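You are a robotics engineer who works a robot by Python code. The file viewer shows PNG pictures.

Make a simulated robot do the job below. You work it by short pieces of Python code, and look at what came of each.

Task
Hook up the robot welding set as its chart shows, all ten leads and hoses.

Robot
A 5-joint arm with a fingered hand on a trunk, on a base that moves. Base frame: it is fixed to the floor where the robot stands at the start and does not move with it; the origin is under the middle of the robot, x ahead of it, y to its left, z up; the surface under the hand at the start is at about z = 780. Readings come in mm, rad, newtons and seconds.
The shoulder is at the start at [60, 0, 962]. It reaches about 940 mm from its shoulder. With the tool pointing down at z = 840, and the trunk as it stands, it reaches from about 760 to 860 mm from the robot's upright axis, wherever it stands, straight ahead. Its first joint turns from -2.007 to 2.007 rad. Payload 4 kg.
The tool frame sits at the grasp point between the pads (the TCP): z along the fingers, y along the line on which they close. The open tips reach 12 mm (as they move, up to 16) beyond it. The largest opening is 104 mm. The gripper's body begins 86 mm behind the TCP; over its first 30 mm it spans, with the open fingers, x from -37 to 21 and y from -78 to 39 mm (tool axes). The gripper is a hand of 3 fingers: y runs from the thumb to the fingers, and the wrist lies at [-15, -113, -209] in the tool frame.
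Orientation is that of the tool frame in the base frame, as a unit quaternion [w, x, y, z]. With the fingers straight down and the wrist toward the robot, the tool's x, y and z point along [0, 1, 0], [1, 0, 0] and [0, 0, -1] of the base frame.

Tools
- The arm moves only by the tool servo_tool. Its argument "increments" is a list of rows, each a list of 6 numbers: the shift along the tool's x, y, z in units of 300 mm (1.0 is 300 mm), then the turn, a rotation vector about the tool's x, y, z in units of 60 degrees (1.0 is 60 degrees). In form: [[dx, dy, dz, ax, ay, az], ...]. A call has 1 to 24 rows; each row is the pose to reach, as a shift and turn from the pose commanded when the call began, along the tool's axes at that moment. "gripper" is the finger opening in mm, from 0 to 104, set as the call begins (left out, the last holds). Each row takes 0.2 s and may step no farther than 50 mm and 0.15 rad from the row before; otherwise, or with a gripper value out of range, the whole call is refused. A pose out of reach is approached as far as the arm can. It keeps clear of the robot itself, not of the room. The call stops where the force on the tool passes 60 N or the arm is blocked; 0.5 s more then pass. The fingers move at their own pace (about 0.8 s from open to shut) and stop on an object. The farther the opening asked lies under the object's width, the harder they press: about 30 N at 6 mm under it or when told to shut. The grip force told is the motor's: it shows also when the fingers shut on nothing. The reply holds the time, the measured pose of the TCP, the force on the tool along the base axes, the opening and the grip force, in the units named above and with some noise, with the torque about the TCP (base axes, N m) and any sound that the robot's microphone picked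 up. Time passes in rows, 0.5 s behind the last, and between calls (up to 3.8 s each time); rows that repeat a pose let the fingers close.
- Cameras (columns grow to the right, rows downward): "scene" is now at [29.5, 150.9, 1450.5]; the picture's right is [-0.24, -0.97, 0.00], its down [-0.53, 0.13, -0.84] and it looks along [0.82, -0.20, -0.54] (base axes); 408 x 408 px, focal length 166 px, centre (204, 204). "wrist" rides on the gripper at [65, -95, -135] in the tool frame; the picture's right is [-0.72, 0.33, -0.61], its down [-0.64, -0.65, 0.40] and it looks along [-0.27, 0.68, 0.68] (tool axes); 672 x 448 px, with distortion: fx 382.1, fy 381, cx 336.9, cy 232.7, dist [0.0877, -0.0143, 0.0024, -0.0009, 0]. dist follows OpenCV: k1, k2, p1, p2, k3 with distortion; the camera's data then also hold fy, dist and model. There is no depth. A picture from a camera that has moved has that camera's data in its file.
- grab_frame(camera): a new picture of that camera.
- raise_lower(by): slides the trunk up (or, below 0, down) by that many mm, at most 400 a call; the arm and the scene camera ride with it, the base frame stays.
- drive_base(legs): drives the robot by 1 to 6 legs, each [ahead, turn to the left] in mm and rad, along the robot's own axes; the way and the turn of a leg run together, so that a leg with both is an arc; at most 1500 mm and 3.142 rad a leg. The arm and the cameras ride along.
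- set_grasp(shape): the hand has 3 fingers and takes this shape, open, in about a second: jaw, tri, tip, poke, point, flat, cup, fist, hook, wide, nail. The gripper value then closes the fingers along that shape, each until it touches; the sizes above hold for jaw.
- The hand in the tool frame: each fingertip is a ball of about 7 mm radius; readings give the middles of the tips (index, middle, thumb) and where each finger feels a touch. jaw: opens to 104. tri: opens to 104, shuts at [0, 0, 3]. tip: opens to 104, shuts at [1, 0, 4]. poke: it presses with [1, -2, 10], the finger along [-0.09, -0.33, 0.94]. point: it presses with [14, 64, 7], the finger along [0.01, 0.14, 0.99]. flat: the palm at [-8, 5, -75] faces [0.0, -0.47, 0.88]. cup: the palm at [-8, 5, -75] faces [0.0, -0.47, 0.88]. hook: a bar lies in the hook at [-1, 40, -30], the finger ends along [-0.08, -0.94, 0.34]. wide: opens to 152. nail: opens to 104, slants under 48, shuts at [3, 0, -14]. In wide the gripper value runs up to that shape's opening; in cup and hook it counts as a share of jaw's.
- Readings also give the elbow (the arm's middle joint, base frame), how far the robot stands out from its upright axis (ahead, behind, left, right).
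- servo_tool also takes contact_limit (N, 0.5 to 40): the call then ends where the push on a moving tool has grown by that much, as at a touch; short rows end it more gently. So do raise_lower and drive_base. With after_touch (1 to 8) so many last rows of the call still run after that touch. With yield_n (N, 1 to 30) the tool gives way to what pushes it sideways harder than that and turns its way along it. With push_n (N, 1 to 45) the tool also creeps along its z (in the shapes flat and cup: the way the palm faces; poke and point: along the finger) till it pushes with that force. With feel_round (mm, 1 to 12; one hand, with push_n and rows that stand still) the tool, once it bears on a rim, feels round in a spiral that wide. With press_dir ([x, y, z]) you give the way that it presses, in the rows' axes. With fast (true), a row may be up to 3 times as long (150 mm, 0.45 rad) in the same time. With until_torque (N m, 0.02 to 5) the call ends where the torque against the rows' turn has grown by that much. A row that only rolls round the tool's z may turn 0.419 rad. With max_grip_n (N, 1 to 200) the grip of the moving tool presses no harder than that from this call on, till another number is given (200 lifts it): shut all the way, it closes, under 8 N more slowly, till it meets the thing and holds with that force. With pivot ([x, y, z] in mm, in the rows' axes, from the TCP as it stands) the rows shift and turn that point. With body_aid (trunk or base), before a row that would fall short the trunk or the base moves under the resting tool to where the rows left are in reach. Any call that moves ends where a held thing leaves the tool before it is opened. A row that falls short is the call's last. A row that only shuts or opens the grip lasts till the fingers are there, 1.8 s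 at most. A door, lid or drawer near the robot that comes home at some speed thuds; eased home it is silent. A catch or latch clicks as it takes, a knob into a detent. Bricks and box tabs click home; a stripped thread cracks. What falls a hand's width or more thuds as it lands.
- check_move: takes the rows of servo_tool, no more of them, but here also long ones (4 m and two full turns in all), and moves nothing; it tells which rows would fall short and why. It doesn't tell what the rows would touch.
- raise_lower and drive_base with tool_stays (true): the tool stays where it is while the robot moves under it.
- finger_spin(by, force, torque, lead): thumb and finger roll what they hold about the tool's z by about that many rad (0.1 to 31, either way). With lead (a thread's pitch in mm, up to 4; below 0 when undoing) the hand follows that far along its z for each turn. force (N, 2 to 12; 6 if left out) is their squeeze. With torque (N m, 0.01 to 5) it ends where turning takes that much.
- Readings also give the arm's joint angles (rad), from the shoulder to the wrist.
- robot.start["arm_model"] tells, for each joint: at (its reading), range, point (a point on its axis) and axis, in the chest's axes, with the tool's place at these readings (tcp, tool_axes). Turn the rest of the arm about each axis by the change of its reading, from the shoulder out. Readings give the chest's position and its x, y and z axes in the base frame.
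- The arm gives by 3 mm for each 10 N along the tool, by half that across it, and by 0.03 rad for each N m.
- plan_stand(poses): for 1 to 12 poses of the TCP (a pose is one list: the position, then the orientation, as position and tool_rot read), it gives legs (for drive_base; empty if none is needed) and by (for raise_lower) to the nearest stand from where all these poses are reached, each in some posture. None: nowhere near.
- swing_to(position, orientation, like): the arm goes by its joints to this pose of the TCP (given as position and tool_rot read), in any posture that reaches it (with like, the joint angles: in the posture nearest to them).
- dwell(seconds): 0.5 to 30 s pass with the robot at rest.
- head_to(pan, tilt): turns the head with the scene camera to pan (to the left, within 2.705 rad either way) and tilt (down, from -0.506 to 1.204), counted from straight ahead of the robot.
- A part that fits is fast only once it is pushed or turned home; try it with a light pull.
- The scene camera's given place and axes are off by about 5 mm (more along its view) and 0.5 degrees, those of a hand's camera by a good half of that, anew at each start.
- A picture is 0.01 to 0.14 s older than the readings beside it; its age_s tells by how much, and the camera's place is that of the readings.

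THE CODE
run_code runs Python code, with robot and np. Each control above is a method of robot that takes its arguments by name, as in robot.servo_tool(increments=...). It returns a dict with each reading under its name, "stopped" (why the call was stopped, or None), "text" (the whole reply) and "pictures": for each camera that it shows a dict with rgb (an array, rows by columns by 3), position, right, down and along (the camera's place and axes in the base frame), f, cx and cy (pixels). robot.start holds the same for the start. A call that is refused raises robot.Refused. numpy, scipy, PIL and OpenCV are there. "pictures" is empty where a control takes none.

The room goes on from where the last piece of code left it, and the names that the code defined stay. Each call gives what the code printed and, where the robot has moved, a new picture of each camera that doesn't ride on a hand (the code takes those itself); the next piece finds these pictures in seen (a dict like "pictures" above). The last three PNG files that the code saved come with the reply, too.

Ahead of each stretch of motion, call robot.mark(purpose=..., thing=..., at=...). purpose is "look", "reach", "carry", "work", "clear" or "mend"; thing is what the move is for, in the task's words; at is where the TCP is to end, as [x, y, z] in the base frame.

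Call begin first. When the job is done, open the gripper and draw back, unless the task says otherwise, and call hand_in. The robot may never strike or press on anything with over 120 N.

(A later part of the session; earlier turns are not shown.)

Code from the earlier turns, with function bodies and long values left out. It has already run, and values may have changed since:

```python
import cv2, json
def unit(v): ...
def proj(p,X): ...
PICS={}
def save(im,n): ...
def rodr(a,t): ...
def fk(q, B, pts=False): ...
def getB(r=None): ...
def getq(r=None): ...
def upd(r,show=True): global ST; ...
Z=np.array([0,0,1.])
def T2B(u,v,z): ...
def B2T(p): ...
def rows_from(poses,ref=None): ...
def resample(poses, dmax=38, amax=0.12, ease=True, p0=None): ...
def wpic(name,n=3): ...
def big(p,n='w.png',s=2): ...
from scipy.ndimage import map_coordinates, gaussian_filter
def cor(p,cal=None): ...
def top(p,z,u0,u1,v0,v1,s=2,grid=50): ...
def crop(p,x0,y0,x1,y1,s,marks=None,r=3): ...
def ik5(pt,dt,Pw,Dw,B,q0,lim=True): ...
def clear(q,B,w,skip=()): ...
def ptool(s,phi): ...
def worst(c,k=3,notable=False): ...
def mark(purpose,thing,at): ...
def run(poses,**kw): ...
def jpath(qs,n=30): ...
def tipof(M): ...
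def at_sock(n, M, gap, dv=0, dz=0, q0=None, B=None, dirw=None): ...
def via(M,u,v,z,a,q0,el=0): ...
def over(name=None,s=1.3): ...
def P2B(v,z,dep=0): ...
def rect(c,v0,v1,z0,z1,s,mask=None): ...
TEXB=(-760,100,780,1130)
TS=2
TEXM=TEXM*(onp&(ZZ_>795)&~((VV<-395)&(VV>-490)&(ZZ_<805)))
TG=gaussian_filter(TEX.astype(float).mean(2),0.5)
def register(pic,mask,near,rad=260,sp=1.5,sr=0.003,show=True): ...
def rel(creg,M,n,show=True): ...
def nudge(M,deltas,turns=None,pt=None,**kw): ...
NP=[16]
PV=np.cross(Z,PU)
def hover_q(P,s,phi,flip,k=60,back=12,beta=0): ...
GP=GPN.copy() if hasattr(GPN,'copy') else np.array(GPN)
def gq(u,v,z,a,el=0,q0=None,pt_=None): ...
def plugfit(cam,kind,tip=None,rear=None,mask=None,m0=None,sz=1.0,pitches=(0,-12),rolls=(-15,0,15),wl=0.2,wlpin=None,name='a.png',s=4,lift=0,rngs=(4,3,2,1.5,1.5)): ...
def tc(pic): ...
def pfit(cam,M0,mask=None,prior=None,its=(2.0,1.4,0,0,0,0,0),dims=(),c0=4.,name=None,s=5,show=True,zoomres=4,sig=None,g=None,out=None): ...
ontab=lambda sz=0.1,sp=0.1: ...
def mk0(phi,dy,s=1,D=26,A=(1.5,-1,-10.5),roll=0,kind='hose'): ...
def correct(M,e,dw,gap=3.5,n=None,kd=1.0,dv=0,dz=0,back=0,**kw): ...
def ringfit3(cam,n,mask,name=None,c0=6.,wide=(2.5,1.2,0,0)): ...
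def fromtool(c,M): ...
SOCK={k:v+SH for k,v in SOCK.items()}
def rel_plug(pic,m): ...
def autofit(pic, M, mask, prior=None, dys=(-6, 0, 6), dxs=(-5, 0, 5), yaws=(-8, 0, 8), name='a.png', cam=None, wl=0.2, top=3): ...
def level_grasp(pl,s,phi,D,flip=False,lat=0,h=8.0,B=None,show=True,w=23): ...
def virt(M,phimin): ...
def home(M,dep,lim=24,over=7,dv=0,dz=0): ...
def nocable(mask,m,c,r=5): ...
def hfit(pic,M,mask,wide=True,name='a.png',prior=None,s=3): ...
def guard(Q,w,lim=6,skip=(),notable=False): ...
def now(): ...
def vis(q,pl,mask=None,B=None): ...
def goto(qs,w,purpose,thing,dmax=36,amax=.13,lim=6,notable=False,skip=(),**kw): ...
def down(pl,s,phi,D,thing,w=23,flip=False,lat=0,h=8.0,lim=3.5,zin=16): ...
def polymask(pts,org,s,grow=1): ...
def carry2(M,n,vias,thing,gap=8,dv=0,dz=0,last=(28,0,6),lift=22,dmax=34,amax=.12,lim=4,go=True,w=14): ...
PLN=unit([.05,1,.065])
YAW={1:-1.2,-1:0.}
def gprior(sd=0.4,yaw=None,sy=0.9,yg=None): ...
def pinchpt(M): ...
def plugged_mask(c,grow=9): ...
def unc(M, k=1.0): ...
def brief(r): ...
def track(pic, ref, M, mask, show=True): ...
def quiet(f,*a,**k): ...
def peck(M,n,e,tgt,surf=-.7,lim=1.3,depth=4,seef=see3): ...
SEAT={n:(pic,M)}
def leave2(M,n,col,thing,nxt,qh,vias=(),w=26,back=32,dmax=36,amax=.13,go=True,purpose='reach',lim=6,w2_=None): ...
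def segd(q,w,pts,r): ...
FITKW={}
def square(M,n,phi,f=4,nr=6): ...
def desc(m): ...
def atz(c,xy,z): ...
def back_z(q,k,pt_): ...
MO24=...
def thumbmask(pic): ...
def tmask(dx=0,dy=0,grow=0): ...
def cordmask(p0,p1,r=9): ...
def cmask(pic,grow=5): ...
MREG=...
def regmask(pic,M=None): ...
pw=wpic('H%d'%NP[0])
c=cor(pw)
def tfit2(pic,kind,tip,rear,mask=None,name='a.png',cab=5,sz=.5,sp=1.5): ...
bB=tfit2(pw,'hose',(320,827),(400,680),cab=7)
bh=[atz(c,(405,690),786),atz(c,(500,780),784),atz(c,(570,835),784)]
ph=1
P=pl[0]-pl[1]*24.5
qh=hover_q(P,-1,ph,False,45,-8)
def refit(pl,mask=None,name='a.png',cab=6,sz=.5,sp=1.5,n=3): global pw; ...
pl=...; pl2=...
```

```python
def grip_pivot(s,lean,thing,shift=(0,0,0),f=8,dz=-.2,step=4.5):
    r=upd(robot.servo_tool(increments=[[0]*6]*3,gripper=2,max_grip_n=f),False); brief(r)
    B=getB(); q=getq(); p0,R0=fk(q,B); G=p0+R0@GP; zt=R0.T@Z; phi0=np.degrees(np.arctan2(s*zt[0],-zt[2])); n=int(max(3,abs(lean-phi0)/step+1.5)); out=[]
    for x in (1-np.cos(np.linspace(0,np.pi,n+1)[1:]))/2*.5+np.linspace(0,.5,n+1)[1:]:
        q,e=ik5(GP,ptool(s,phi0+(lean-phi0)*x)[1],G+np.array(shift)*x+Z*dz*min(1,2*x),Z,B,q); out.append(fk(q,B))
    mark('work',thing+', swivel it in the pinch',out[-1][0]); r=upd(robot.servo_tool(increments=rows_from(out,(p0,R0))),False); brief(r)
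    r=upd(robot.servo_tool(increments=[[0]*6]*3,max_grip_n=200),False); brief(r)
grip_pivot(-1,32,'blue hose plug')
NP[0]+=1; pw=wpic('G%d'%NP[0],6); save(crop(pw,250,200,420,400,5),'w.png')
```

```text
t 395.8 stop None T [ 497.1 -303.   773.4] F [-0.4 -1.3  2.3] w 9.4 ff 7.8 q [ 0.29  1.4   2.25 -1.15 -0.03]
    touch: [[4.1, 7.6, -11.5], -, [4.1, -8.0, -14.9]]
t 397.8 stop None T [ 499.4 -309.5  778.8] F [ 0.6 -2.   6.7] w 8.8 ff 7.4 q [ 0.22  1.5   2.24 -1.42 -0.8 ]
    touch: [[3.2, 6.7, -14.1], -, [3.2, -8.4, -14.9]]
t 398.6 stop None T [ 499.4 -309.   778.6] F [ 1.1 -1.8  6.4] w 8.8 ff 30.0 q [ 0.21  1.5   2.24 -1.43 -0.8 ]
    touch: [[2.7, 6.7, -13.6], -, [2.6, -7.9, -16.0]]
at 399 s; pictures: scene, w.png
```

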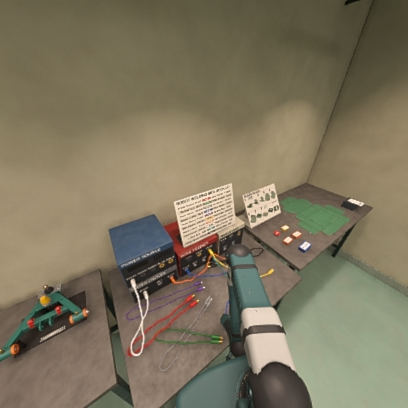

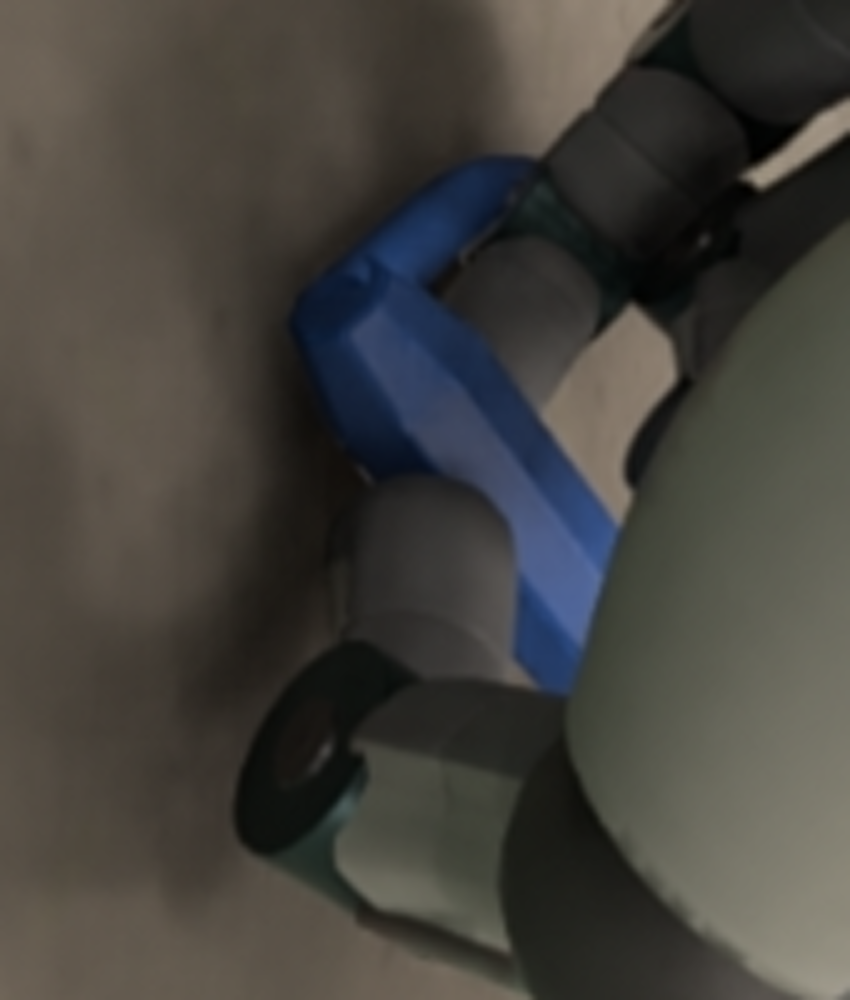

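```python
def sfit(pic,M0,mask,prior=None,Ds=(-2.5,0,2.5),rolls=(-15,0,15),phis=(0,),name='a.png',s=4,verbose=False):
    prior=prior or gprior(sd=.3,sy=1.2); res=[]; A=pinchpt(M0); sg=np.sign(M0[1][0])
    for dp in phis:
      Rr=rodr(PLN,-sg*np.radians(dp)); d=Rr@M0[1]; u=Rr@M0[2]
      for dD in Ds:
        for ro in rolls:
            m=(A+d*((M0[0]-A)@M0[1]+dD),d,rodr(d,np.radians(ro))@u,M0[3]); m,cost=pfit(tc(pic),m,mask,prior=prior,its=(2,1.4,1,0,0,0),show=False,**FITKW); res.append((cost,m))
    res.sort(key=lambda x:x[0]); print('   ',[(round(c,2),tipof(m).round(1).tolist()) for c,m in res[:4]])
    return hfit(pic,res[0][1],mask,wide=False,prior=prior,name=name,s=s)
cm=polymask([(345,255),(440,170),(540,150),(560,200),(450,300),(395,275),(370,262)],(250,200),5); MB=tmask(1,-2)*tmask(0,0)*tmask(3,0)
M=sfit(pw,mk0(19,0,-1,D=24,A=(2.7,-1,-15.5)),MB*cm); print(desc(fromtool(cor(pw),M)))
n='WC_OUT'; carry2(M,n,[(600,-300,850,-60),(730,-170,870,-10)],'',gap=8,last=(30,-20,6),go=False)
```

```text
[(np.float64(0.31), [-35.9, 0.0, -4.1]), (np.float64(0.31), [-35.9, 0.0, -4.1]), (np.float64(0.31), [-36.0, -0.1, -4.2]), (np.float64(0.31), [-36.2, -0.2, -4.3])]
   cost 0.32   A [  2.2  -1.  -16.3] D 25.1 phi 16.5 yaw -1.2 tip [-36.7  -0.7  -4.7]
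mid [ 497.9 -303.2  791.9] ang -85.6 pitch 15.4 tip [ 500. -337.  801.] tail [ 496. -278.  785.]
rows 22 q range [-0.49  1.05  1.21 -1.43 -1.61] [ 0.21  1.5   2.31  0.36 -0.8 ] home [('PS', 5.3, 36), ('WC_PUMP', 24.0, 10)] tip max u 872.6 min z 841.4
path [('WC_PUMP', 24.6, (23, 120)), ('PS', 28.8, (36, 120)), ('table', 40.1, (2, 120))]
[[497.0, -335.0, 819.0], [520.0, -348.0, 838.0], [550.0, -353.0, 847.0], [567.0, -348.0, 847.0], [578.0, -339.0, 848.0], [586.0, -328.0, 849.0], [593.0, -314.0, 850.0], [601.0, -299.0, 850.0], [613.0, -284.0, 850.0], [627.0, -271.0, 851.0], [641.0, -257.0, 852.0], [656.0, -242.0, 854.0], [672.0, -226.0, 857.0], [690.0, -208.0, 860.0], [711.0, -186.0, 865.0], [737.0, -164.0, 872.0], [765.0, -144.0, 872.0], [791.0, -124.0, 866.0], [817.0, -104.0, 856.0], [843.0, -84.0, 847.0], [863.0, -69.0, 844.0], [873.0, -64.0, 841.0]]
at 403 s; pictures: a.png
```

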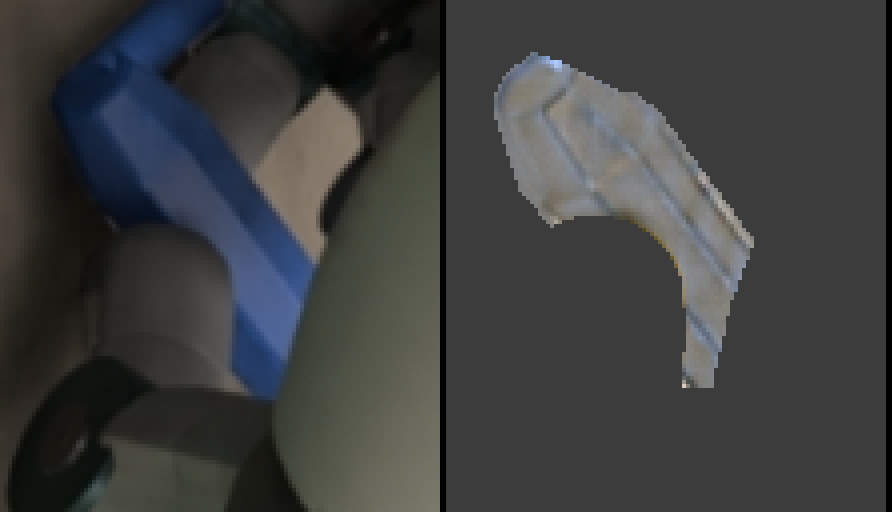

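```python
B=getB(); q=getq(); p0,R0=fk(q,B); qs=[ik5(GP,M[1],p0+R0@GP+Z*25,R0@M[1],B,q)[0]]
for v in ((565,-290,850,-35,8),(610,-190,858,35,8),(660,-70,865,65,8),(712,40,872,68,8)):
    qs.append(via(M,*v[:4],qs[-1],v[4])); print(qs[-1].round(2),worst(clear(qs[-1],B,12),2))
P_,Q=jpath(qs); guard(Q[30:],12,5); qe=at_sock(n,M,-15.5)[0]
P_,Q=jpath(qs[:3]); mark('carry','blue hose plug to water cooler OUT',fk(qe,B)[0]); run(resample(P_,26,.13))
P_,Q=jpath(qs[3:]); r=run(resample(P_,12,.08),contact_limit=6)
NP[0]+=1; pw=wpic('G%d'%NP[0],4); big(pw); S=over()
```

```text
[ 0.02  1.11  2.3  -0.65 -1.48] [('table', 44.6, 2), ('WF_COLD', 261.2, 36)]
[-0.18  1.18  2.33 -0.89 -2.52] [('table', 40.6, 6), ('WF_COLD', 246.5, 24)]
[-0.45  1.24  2.23 -1.03 -2.78] [('table', 39.4, 6), ('WC_BACK', 181.7, 24)]
[-0.67  1.13  2.03 -0.58 -2.61] [('table', 52.2, 6), ('WC_PUMP', 126.9, 24)]
path [('table', 38.3, (6, 84)), ('WC_PUMP', 126.9, (24, 120)), ('PS_COOLER', 158.9, (27, 120))]
t 409.4 stop None T [ 589.5 -219.6  842.7] F [ 0.6 -0.9 -0.5] w 7.6 ff 30.5 q [-0.18  1.19  2.33 -0.89 -2.53]
    touch: [[3.0, 7.4, -14.1], -, [2.8, -7.1, -16.1]]
t 420.0 stop None T [710.6   3.3 861.4] F [-0.2 -1.7 -0.9] w 7.6 ff 30.0 q [-0.67  1.12  2.05 -0.6  -2.61]
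    touch: [[3.0, 6.4, -13.5], -, [3.1, -7.0, -16.2]]
at 420 s; pictures: scene, w.png, o2.png
```

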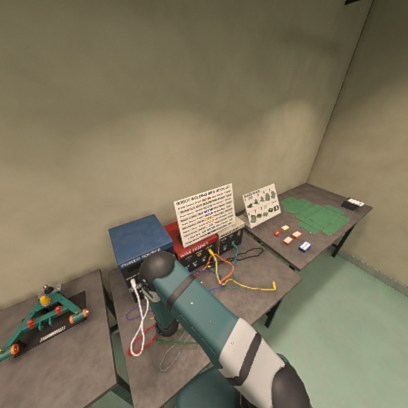

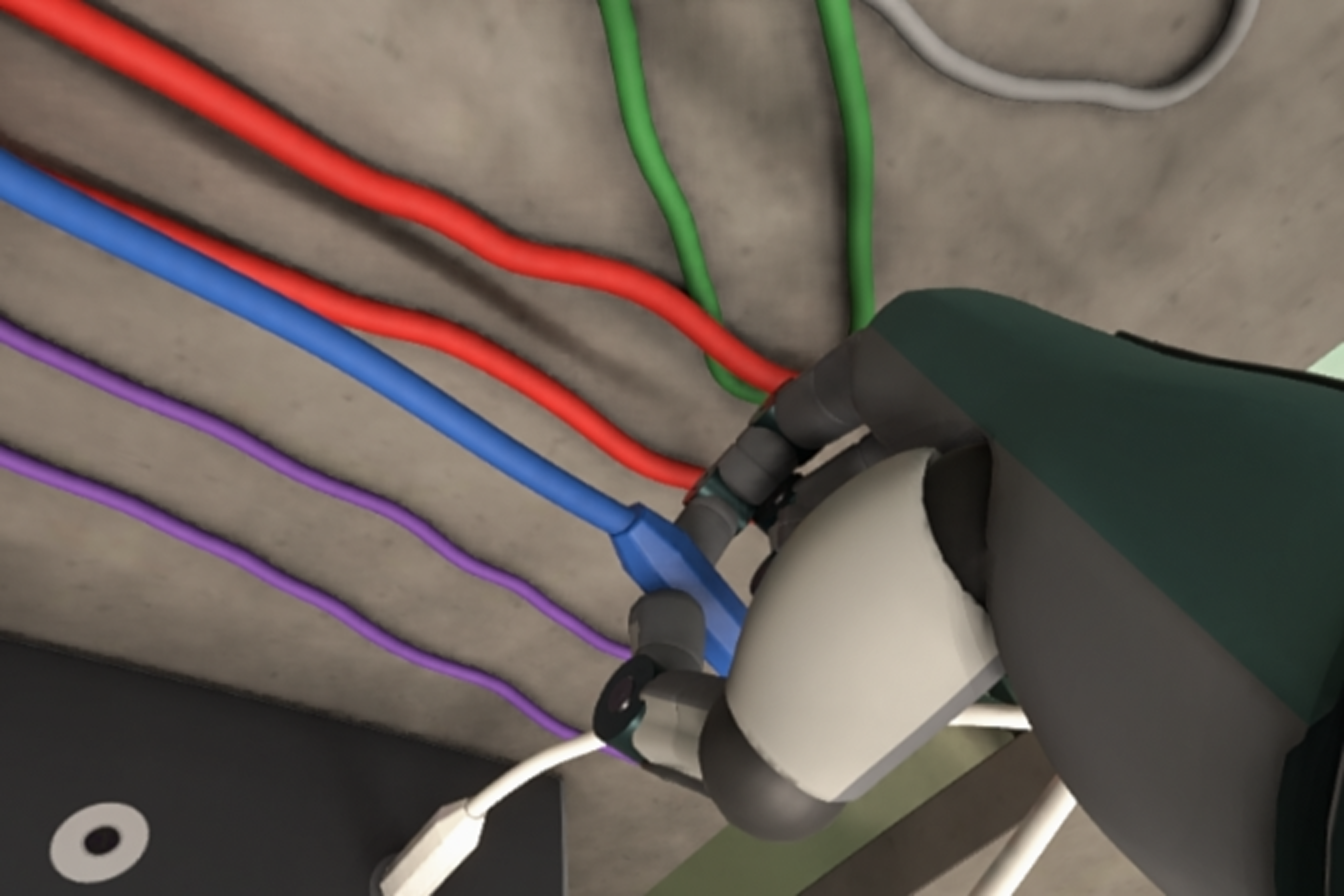

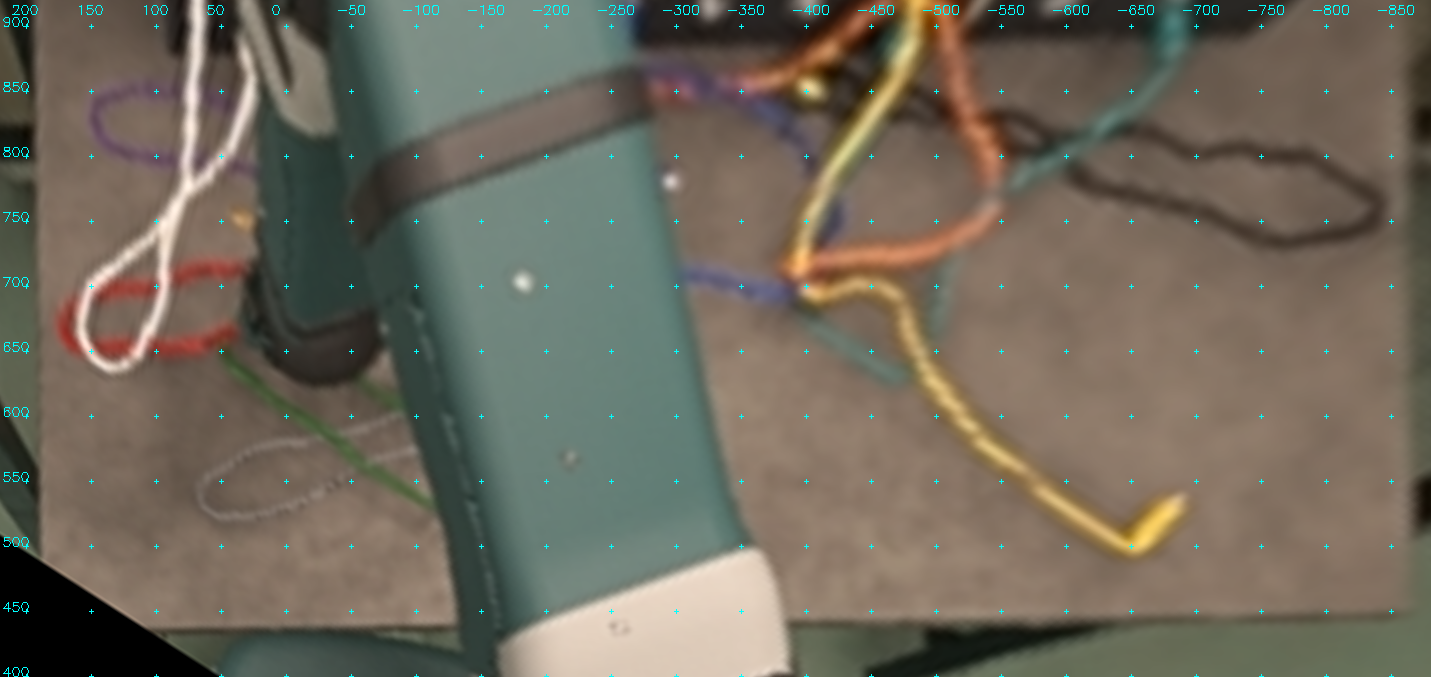

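```python
MB=tmask(3,-2)*tmask(0,0)*tmask(4,0); M=sfit(pw,M,MB*cordmask((622,520),(540,478),7),Ds=(0,),rolls=(-10,0,10))
carry2(virt(M,18),n,[(790,-25,865,35,5)],'blue hose plug to water cooler OUT',gap=8,dz=2,last=(26,8,8),lift=0,dmax=22,amax=.11)
```

```text
[(np.float64(0.64), [-35.4, 0.4, -6.1]), (np.float64(0.64), [-35.5, 0.3, -6.3]), (np.float64(0.72), [-35.6, 0.1, -6.4])]
   cost 0.63   A [  2.4  -1.2 -16. ] D 23.5 phi 14.6 yaw 0.5 tip [-35.4   0.4  -6.1]
rows 15 q range [-0.67  1.12  1.25 -0.6  -2.61] [-0.48  1.32  2.05  0.29 -1.55] home [('PS', 4.7, 36), ('WC_PUMP', 23.8, 41)] tip max u 872.6 min z 843.4
path [('WC_PUMP', 25.9, (23, 60)), ('PS', 28.2, (36, 60)), ('table', 40.4, (2, 60))]
t 423.4 stop None T [840.9 -74.5 827.2] F [-1.1 -1.2  0.4] w 7.5 ff 30.4 q [-0.48  1.32  1.25  0.29 -1.58]
    touch: [[3.3, 7.2, -14.0], -, [2.8, -7.6, -16.0]]
at 423 s; pictures: scene, a.png
```

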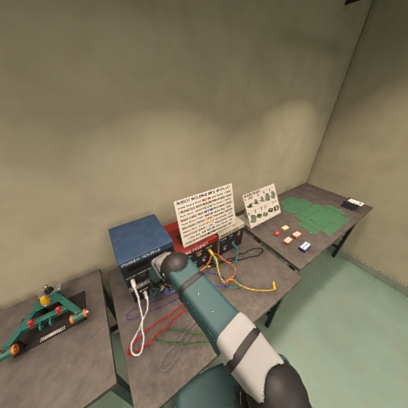

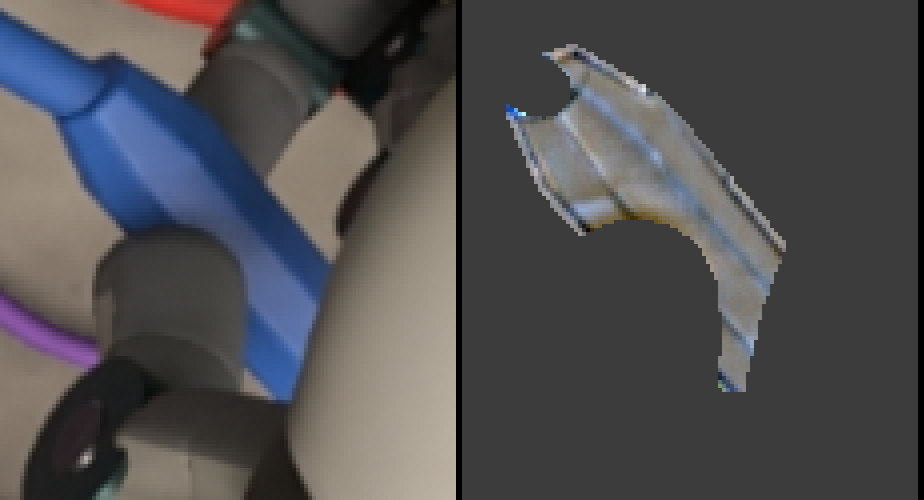

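```python
NP[0]+=1; pic=wpic('V%d'%NP[0],6); big(pic); now()
```

```text
[06:11]
at 423 s; pictures: w.png
```

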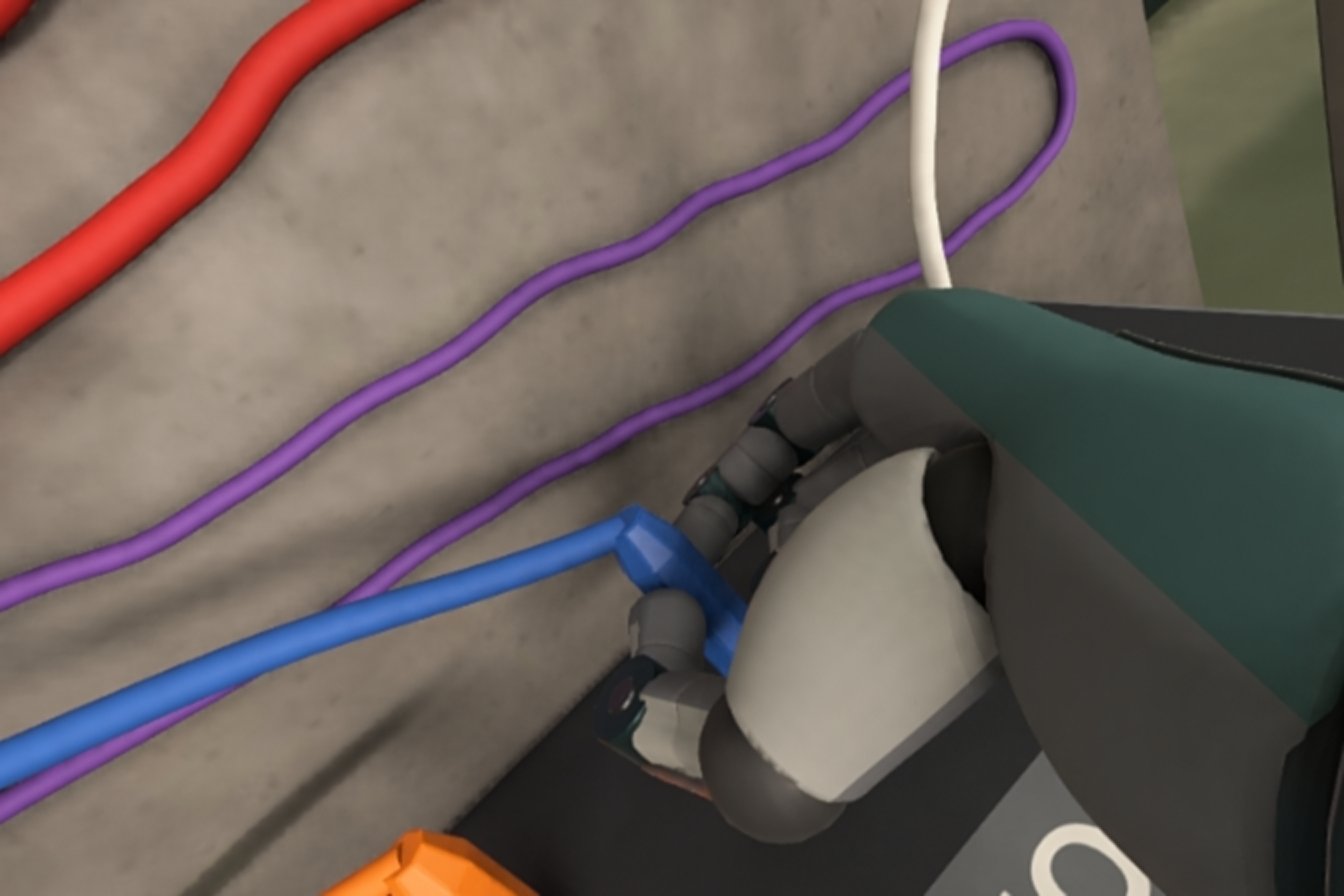

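```python
MT_=MB*cordmask((612,540),(520,572),7); M=sfit(pic,M,MT_,Ds=(-1.5,1.5),rolls=(-10,0,10))
mh=regmask(pic,M)
for sr in (.001,.003):
  for rad in (110,200): creg=register(pic,mh,SOCK[n],rad=rad,sr=sr,sp=2.5); p,R_,e=rel(creg,M,n)
o=ringfit3(cor(pw),n,MREG); print(B2T(o[1]).round(1),o[2])
t,m_=rect(creg,*TEXB,TS,MREG); G=t.mean(2)*m_; save(cv2.resize(np.dstack([G,TG*TEXM,TG*TEXM]).clip(0,255).astype(np.uint8)[380:,:620],None,fx=2,fy=2),'m.png')
```

```text
[(np.float64(0.48), [-35.9, 1.2, -6.8]), (np.float64(0.49), [-35.9, 1.2, -6.8]), (np.float64(0.49), [-36.0, 1.1, -6.8]), (np.float64(0.49), [-35.8, 1.3, -6.7])]
   cost 0.49   A [  2.4  -1.1 -15.7] D 23.9 phi 13.3 yaw 1.5 tip [-35.8   1.3  -6.7]
reg [4.4 2.  1.1] [-0. -0. -0.] sd [1.6 0.9 0.9] 432 2.7
   tip(depth,left,up) [-3.7  1.3  0.4] dir [3.7 3. ]
reg [4.4 2.  1.1] [-0. -0. -0.] sd [1.6 0.9 0.9] 451 2.5
   tip(depth,left,up) [-3.7  1.3  0.4] dir [3.7 3. ]
reg [4.4 2.  1.1] [-0.01 -0.01 -0.  ] sd [1.7 1.  0.9] 432 2.7
   tip(depth,left,up) [-3.7  1.3  0.4] dir [3.7 3. ]
reg [4.4 2.  1.1] [-0.01 -0.01 -0.  ] sd [1.7 1.  0.9] 451 2.5
   tip(depth,left,up) [-3.7  1.3  0.4] dir [3.7 3. ]
[0.7 2.4 1.7] -0.06158528387319097
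at 423 s; pictures: a.png, m.png
```

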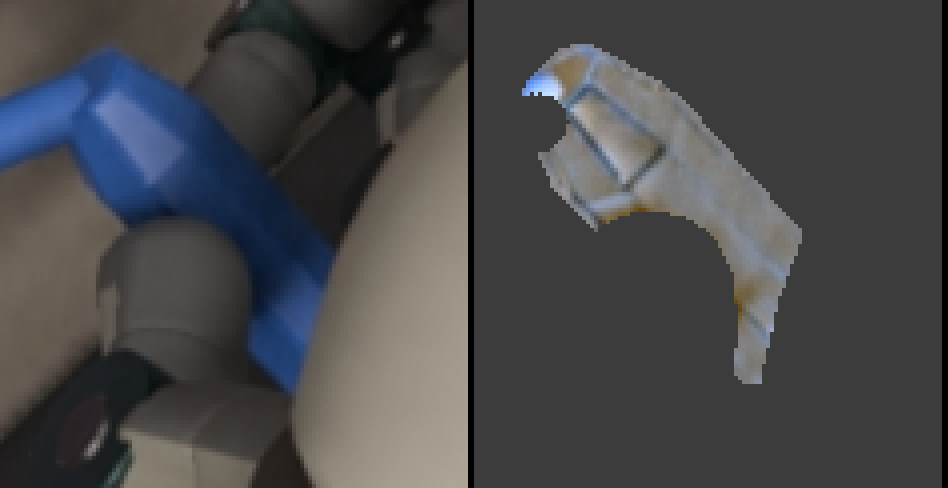

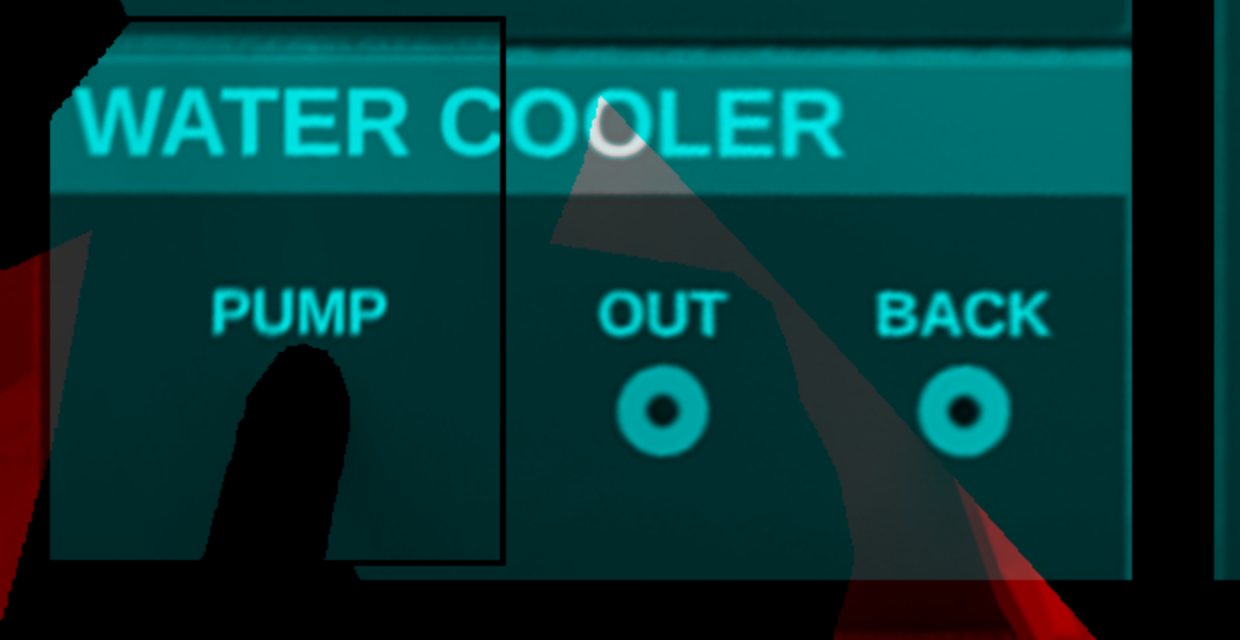

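```python
def edge_on_plane(c,pts,dirv,mask=None,rng=6):
    # offset (mm along dirv, on the panel plane) of the strongest step near each point
    G=gaussian_filter(c['rgb'].astype(float).mean(2),.7); ts=np.arange(-rng,rng+.01,.1); out=[]
    for P in pts:
        uv=proj(c,P+ts[:,None]*dirv)
        if uv.min()<4 or uv[:,0].max()>667 or uv[:,1].max()>443: continue
        if mask is not None and mask[uv[:,1].astype(int),uv[:,0].astype(int)].min()==0: continue
        g=np.abs(np.gradient(map_coordinates(G,[uv[:,1],uv[:,0]],order=3))); i=g.argmax(); w=np.where(np.abs(ts-ts[i])<1.6,np.maximum(g-g[i]*.4,0),0); out.append((B2T(P)[1],B2T(P)[2],(ts*w).sum()/w.sum(),g[i]))
    return np.array(out)
bot=lambda v0,v1:[P2B(np.array([v]),np.array([780.]),np.zeros(1))[0] for v in np.arange(v0,v1,3.)]
left=[P2B(np.array([92.]),np.array([z]),np.zeros(1))[0] for z in np.arange(790,880,3.)]
for k in ('V69','V71','V72','H65','H78'):
    if k not in PICS: continue
    p_=PICS[k]; c=register(p_,regmask(p_),SOCK['WC_OUT'],rad=230,show=False); a=edge_on_plane(c,bot(-160,80),Z,regmask(p_)); b=edge_on_plane(c,left,PV,regmask(p_))
    print(k,B2T(c['position']).round(0),len(a) and (a[[0,-1],0].round(),np.median(a[:,2]).round(2),a[:,2].std().round(2)),len(b) and (np.median(b[:,2]).round(2),b[:,2].std().round(2)))
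a=edge_on_plane(creg,bot(-160,80),Z,mh); b=edge_on_plane(creg,left,PV,mh); print(B2T(creg['position']).round(0),a[:,[0,2]].round(1).tolist(),b[:,[1,2]].round(1).tolist())
```

```text
V69 [ 717.  -34. 1095.] (array([-56.,  79.]), np.float64(2.05), np.float64(0.24)) (np.float64(-1.19), np.float64(0.1))
V71 [ 723.   -4. 1098.] (array([-71.,  79.]), np.float64(1.94), np.float64(0.14)) (np.float64(-1.11), np.float64(0.06))
V72 [ 725.   -5. 1099.] (array([-71.,  79.]), np.float64(2.05), np.float64(0.11)) (np.float64(-1.14), np.float64(0.09))
H65 [ 549. -347.  916.] (array([-152.,  -32.]), np.float64(-1.33), np.float64(0.25)) 0
[734. -86. 976.] [[-143.1, 2.1], [-140.1, 2.0], [-137.1, -0.4], [-134.1, 2.1], [-131.1, 1.9], [-128.1, 1.8], [-125.1, 1.7], [-122.1, 1.7], [-119.1, -0.7], [-116.1, 1.9], [-113.1, 1.8], [-110.1, 1.8], [-107.1, 1.8]] [[833.0, -1.8], [836.0, -1.9], [839.0, -1.7], [842.0, -1.9], [845.0, -1.9], [848.0, -1.8], [851.0, -1.8], [854.0, -1.9], [857.0, -1.8], [860.0, -1.8], [863.0, -1.9], [866.0, -1.9], [869.0, -1.8], [872.0, -1.8], [875.0, -1.7]]
at 423 s; pictures: none, as the robot has not moved
```

```python
Oxy=P2B(np.array([-52.]),np.array([908.]),np.zeros(1))[0]
def regO(pic,M,show=True):
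    mh=regmask(pic,M); c=register(pic,mh,SOCK['WC_OUT'],rad=200,sr=.002,sp=2.5,show=False); ray=unit(Oxy-c['position']); best=[]
    for t in (-1.,1.):
        c2=dict(c,position=c['position']+ray*t); best.append([np.median(edge_on_plane(c2,bot(-160,80),Z,mh)[:,2])-2.0,np.median(edge_on_plane(c2,left,PV,mh)[:,2])+1.15])
    b=np.array(best); J=(b[1]-b[0])/2; r=b.mean(0); w=np.array([1,.5]); t=-(J*w@r)/(J*w@J)
    if show: print('   edges',r.round(2),J.round(2),'t',round(t,2))
    return dict(c,position=c['position']+ray*t)
creg=regO(pic,M); p,R_,e=rel(creg,M,n); d=R_@M[1]; dw=np.degrees([d@PV,d[2]]); REF=[pic,M]
def seeO(n):
    global pic,creg
    NP[0]+=1; pic=wpic('V%d'%NP[0],5); M=track(pic,REF[0],REF[1],MT_,True); creg=regO(pic,M); p,R,e=rel(creg,M,n); d=R@M[1]; return M,e,np.degrees([d@PV,d[2]])
correct(M,e,dw-[0,4],gap=2.3,kd=1)
```

```text
edges [-0.18 -0.69] [ 0.77 -0.86] t -0.16
   tip(depth,left,up) [-3.9  1.3  0.5] dir [3.7 3. ]
t 424.3 stop None T [842.8 -73.2 824.5] F [-1.1 -0.9 -0.8] w 7.5 ff 29.9 q [-0.48  1.33  1.25  0.27 -1.51]
    touch: [[2.6, 6.6, -14.5], -, [3.5, -6.8, -16.2]]
    [('PS', 23.5, 36), ('WC_PUMP', 25.4, 23)]
at 424 s; pictures: scene
```

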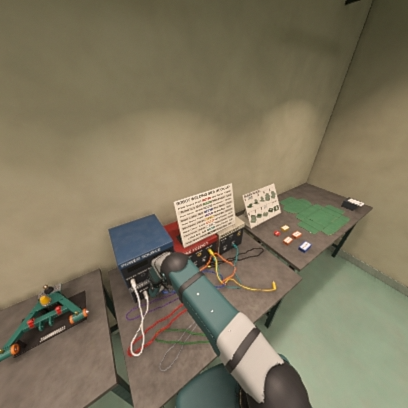

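```python
M,e,dw=seeO(n); M2=hfit(pic,M,MT_,wide=False,prior=gprior(sd=.3,sy=1.2),s=4); e2=rel(creg,M2,n)[2]; print(unc(M)); TAPS=[]
if np.linalg.norm(tipof(M2)-tipof(M))<1.5 and max(abs(e[1:]))<2.5: M,e,dw,ok=peck(M,n,e,(e[1:]-e2[1:])/2,surf=-.4,seef=seeO); print(ok)
```

```text
track [-0.32  0.08  1.73 -0.32] res 1.1 tip [-35.2   1.1  -5.5]
   edges [-5.03  4.35] [ 0.77 -0.87] t 5.96
   tip(depth,left,up) [-1.1  0.3 -1.6] dir [-1.   2.7]
   cost 0.51   A [  2.5  -0.9 -15.5] D 23.7 phi 15.1 yaw 1.8 tip [-35.3   1.5  -5.3]
   tip(depth,left,up) [-0.9  0.5 -2. ] dir [-0.8  2.4]
[ 0.05   0.125 -0.931]
   track [-0.32  0.09  1.81 -0.45] res 1.08 tip [-35.2   1.1  -5.5]
   edges [-0.43 -1.28] [ 0.8  -0.86] t -0.2
   tip(depth,left,up) [-3.1  0.5 -0. ] dir [-1.   2.7]
    stopped in row 10: ff 30.3
   track [-0.37  0.11  1.62 -0.55] res 1.11 tip [-35.2   1.1  -5.6]
   edges [-0.4  -0.48] [ 0.77 -0.87] t 0.1
   tip(depth,left,up) [ 0.7 -0.2  1.2] dir [-0.7  2.9]
False
at 428 s; pictures: scene, a.png
```

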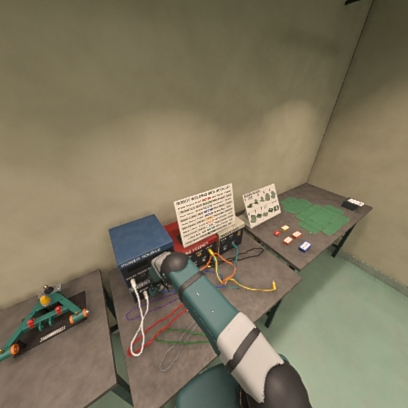

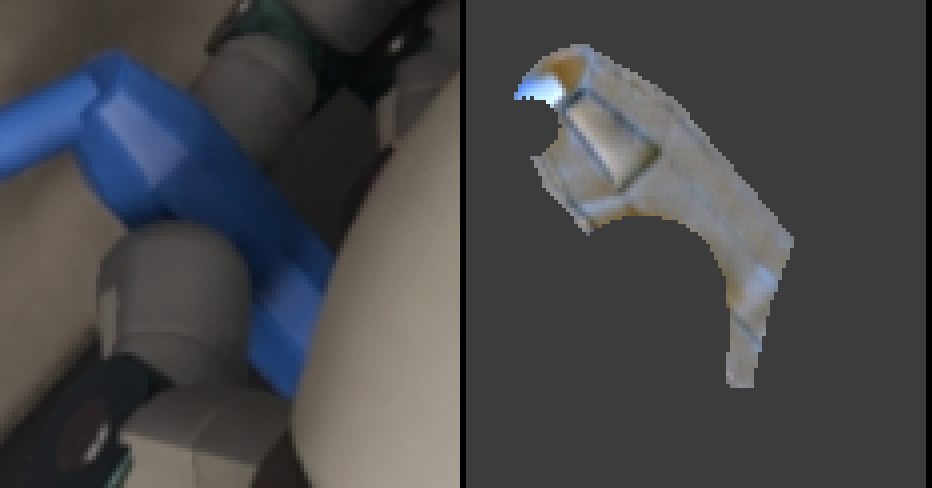

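```python
nudge(M,[(k,0,0) for k in (.5,1,1.6,2.3,3.1,4)],contact_limit=3.5); M,e,dw=seeO(n)
```

```text
t 429.3 stop stopped in row 6: the force on the tool changed by as much a T [845.2 -73.2 828.7] F [-1.5 -0.9 -0.3] w 7.5 ff 30.1 q [-0.48  1.33  1.24  0.28 -1.52]
    touch: [[3.2, 7.2, -14.2], -, [3.2, -8.1, -15.9]]
   track [-0.63  0.28  2.45 -0.83] res 1.2 tip [-34.8   1.1  -4.9]
   edges [-0.45 -1.11] [ 0.79 -0.88] t -0.13
   tip(depth,left,up) [0.9 0.6 0.3] dir [-1.4  2.2]
at 429 s; pictures: scene
```

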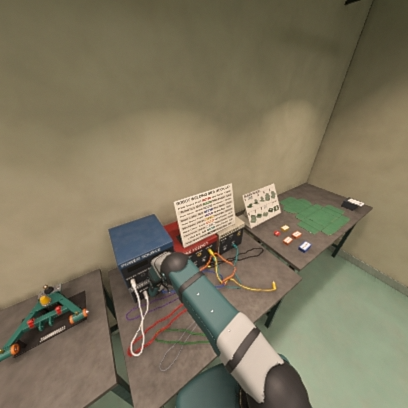

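```python
M,e,dw,ok=peck(M,n,e,(.4,-1.1),surf=.6,seef=seeO,lim=1.6); print(ok,TAPS)
```

```text
track [-0.42  0.11  1.79 -0.37] res 1.12 tip [-35.1   1.1  -5.5]
   edges [-5.25  4.56] [ 0.75 -0.85] t 6.36
   tip(depth,left,up) [-0.4 -0.   0.5] dir [-1.   2.6]
    None ff 29.7
   track [-0.52  0.26  2.5  -0.72] res 1.14 tip [-34.9   1.1  -4.9]
   edges [-0.2  -2.01] [ 0.85 -0.89] t -0.65
   tip(depth,left,up) [ 3.4  0.1 -2.4] dir [-1.6  2.2]
True [(np.float64(-0.25), np.float64(1.23)), (np.float64(0.11), np.float64(-2.4))]
at 433 s; pictures: scene
```

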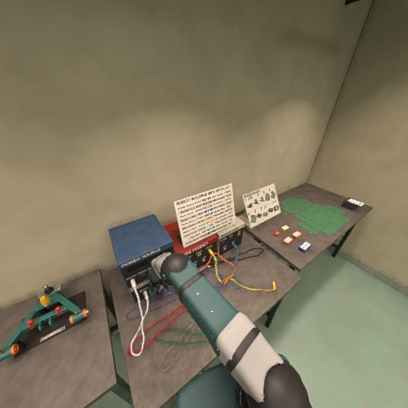

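```python
YAW[-1]=-1.2; M=hfit(pic,M,MT_,wide=False,prior=gprior(sd=.2,sy=.3),name=None); rel(creg,M,n)
M,dd=square(M,n,21,f=4); print(dd); h,dep=home(M,2.8+dd,lim=20,over=6,dz=-.3); print(h)
```

```text
cost 0.52   A [  2.5  -1.  -15.5] D 24.1 phi 12.9 yaw -1.1 tip [-36.1  -0.3  -6.6]
   tip(depth,left,up) [3.9 0.1 0.1] dir [-1.9  5.8]
   swing [-1.2  3.6] turn 6.9 home room [('PS', 11.2, 19), ('WC_PUMP', 26.3, 23)]
t 434.2 stop None T [850.8 -73.2 828.4] F [-3.7 -2.4 -2.1] w 7.3 ff 30.3 q [-0.48  1.33  1.24  0.28 -1.64]
    touch: [[2.1, 6.5, -12.8], -, [3.4, -7.1, -14.9]]
2.3901899142389267
t 435.9 stop None T [863.  -72.5 828.4] F [-13.1  -1.9   1.9] w 7.7 ff 30.1 q [-0.48  1.36  1.16  0.33 -1.64]
    touch: [[2.9, 6.1, -13.8], -, [4.5, -7.5, -15.3]]
    heard: snap
   depth about 17.2
snap
at 436 s; pictures: scene
```

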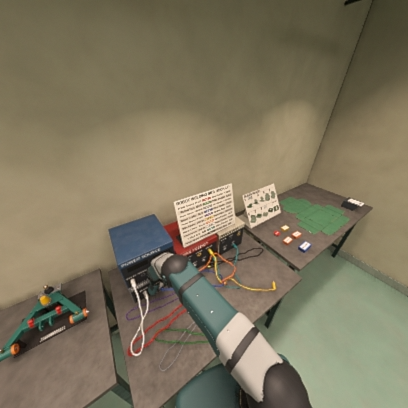

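```python
NP[0]+=1; pic=wpic('V%d'%NP[0],3); SEAT[n]=(pic,M); S=over(); save(crop(S,170,230,270,310,10),'s.png')
qh=hover_q(T2B(710,-405,795),-1,12,False,85,-5); v1=gq(760,-170,905,-25,0,pt_=ptool(-1,20)[0]); print(B2T(fk(qh,getB())[0]))
leave2(M,n,'blue','blue hose plug','orange hose plug',qh,[v1],w=24,back=34,w2_=23)
```

```text
[ 712.774 -397.849  864.906]
release [('PS', 10.2, (19, 0)), ('WC_PUMP', 17.3, (6, 15)), ('table', 35.3, (2, 0))]
path [('WC_BACK', 73.4, (19, 0)), ('WF_CRASH', 73.7, (6, 60)), ('WF_COLD', 75.5, (2, 25))]
t 442.0 stop None T [ 764.3 -189.6  890.7] F [ 0.6 -0.4 -0.3] w 24.2 ff 0.0 q [-0.28  1.03  1.71  0.09 -1.33]
path [('WF_COLD', 63.5, (2, 43)), ('WC_BACK', 70.7, (2, 22)), ('WF_CRASH', 73.8, (6, 60))]
t 445.3 stop None T [ 712.6 -397.4  861.3] F [1.6 0.4 0.3] w 23.2 ff 0.0 q [ 0.18  1.11  1.82 -0.45 -0.34]
at 445 s; pictures: scene, o2.png, s.png
```

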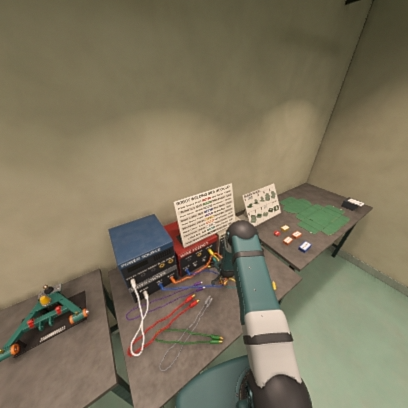

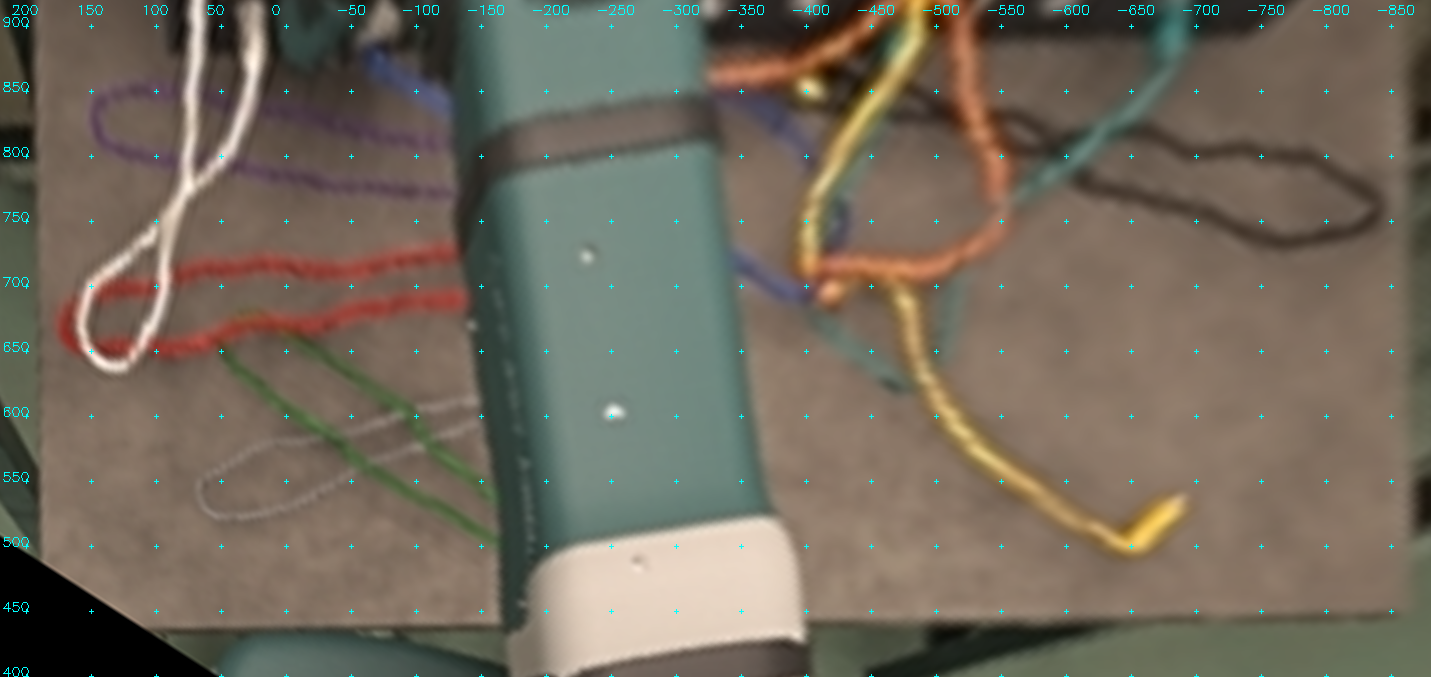

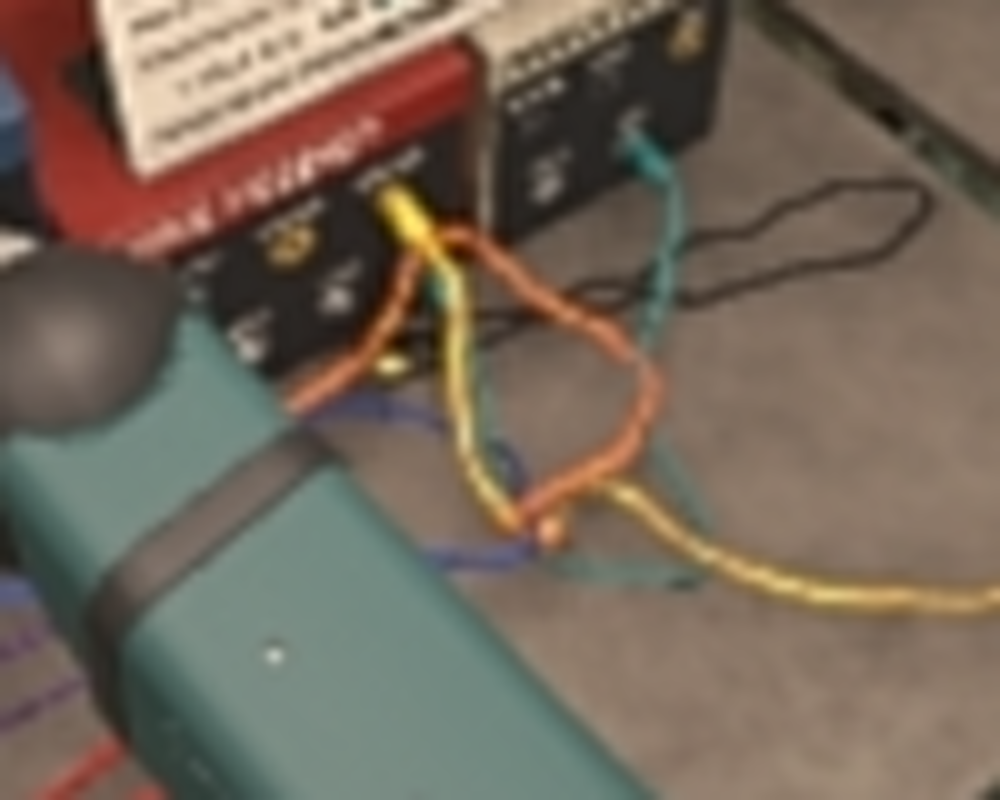

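```python
NP[0]+=1; pw=wpic('H%d'%NP[0]); big(pw); save(top(cor(pw),792,600,860,-560,-220,3,25),'b.png'); now()
```

```text
[06:15]
at 445 s; pictures: w.png, b.png
```

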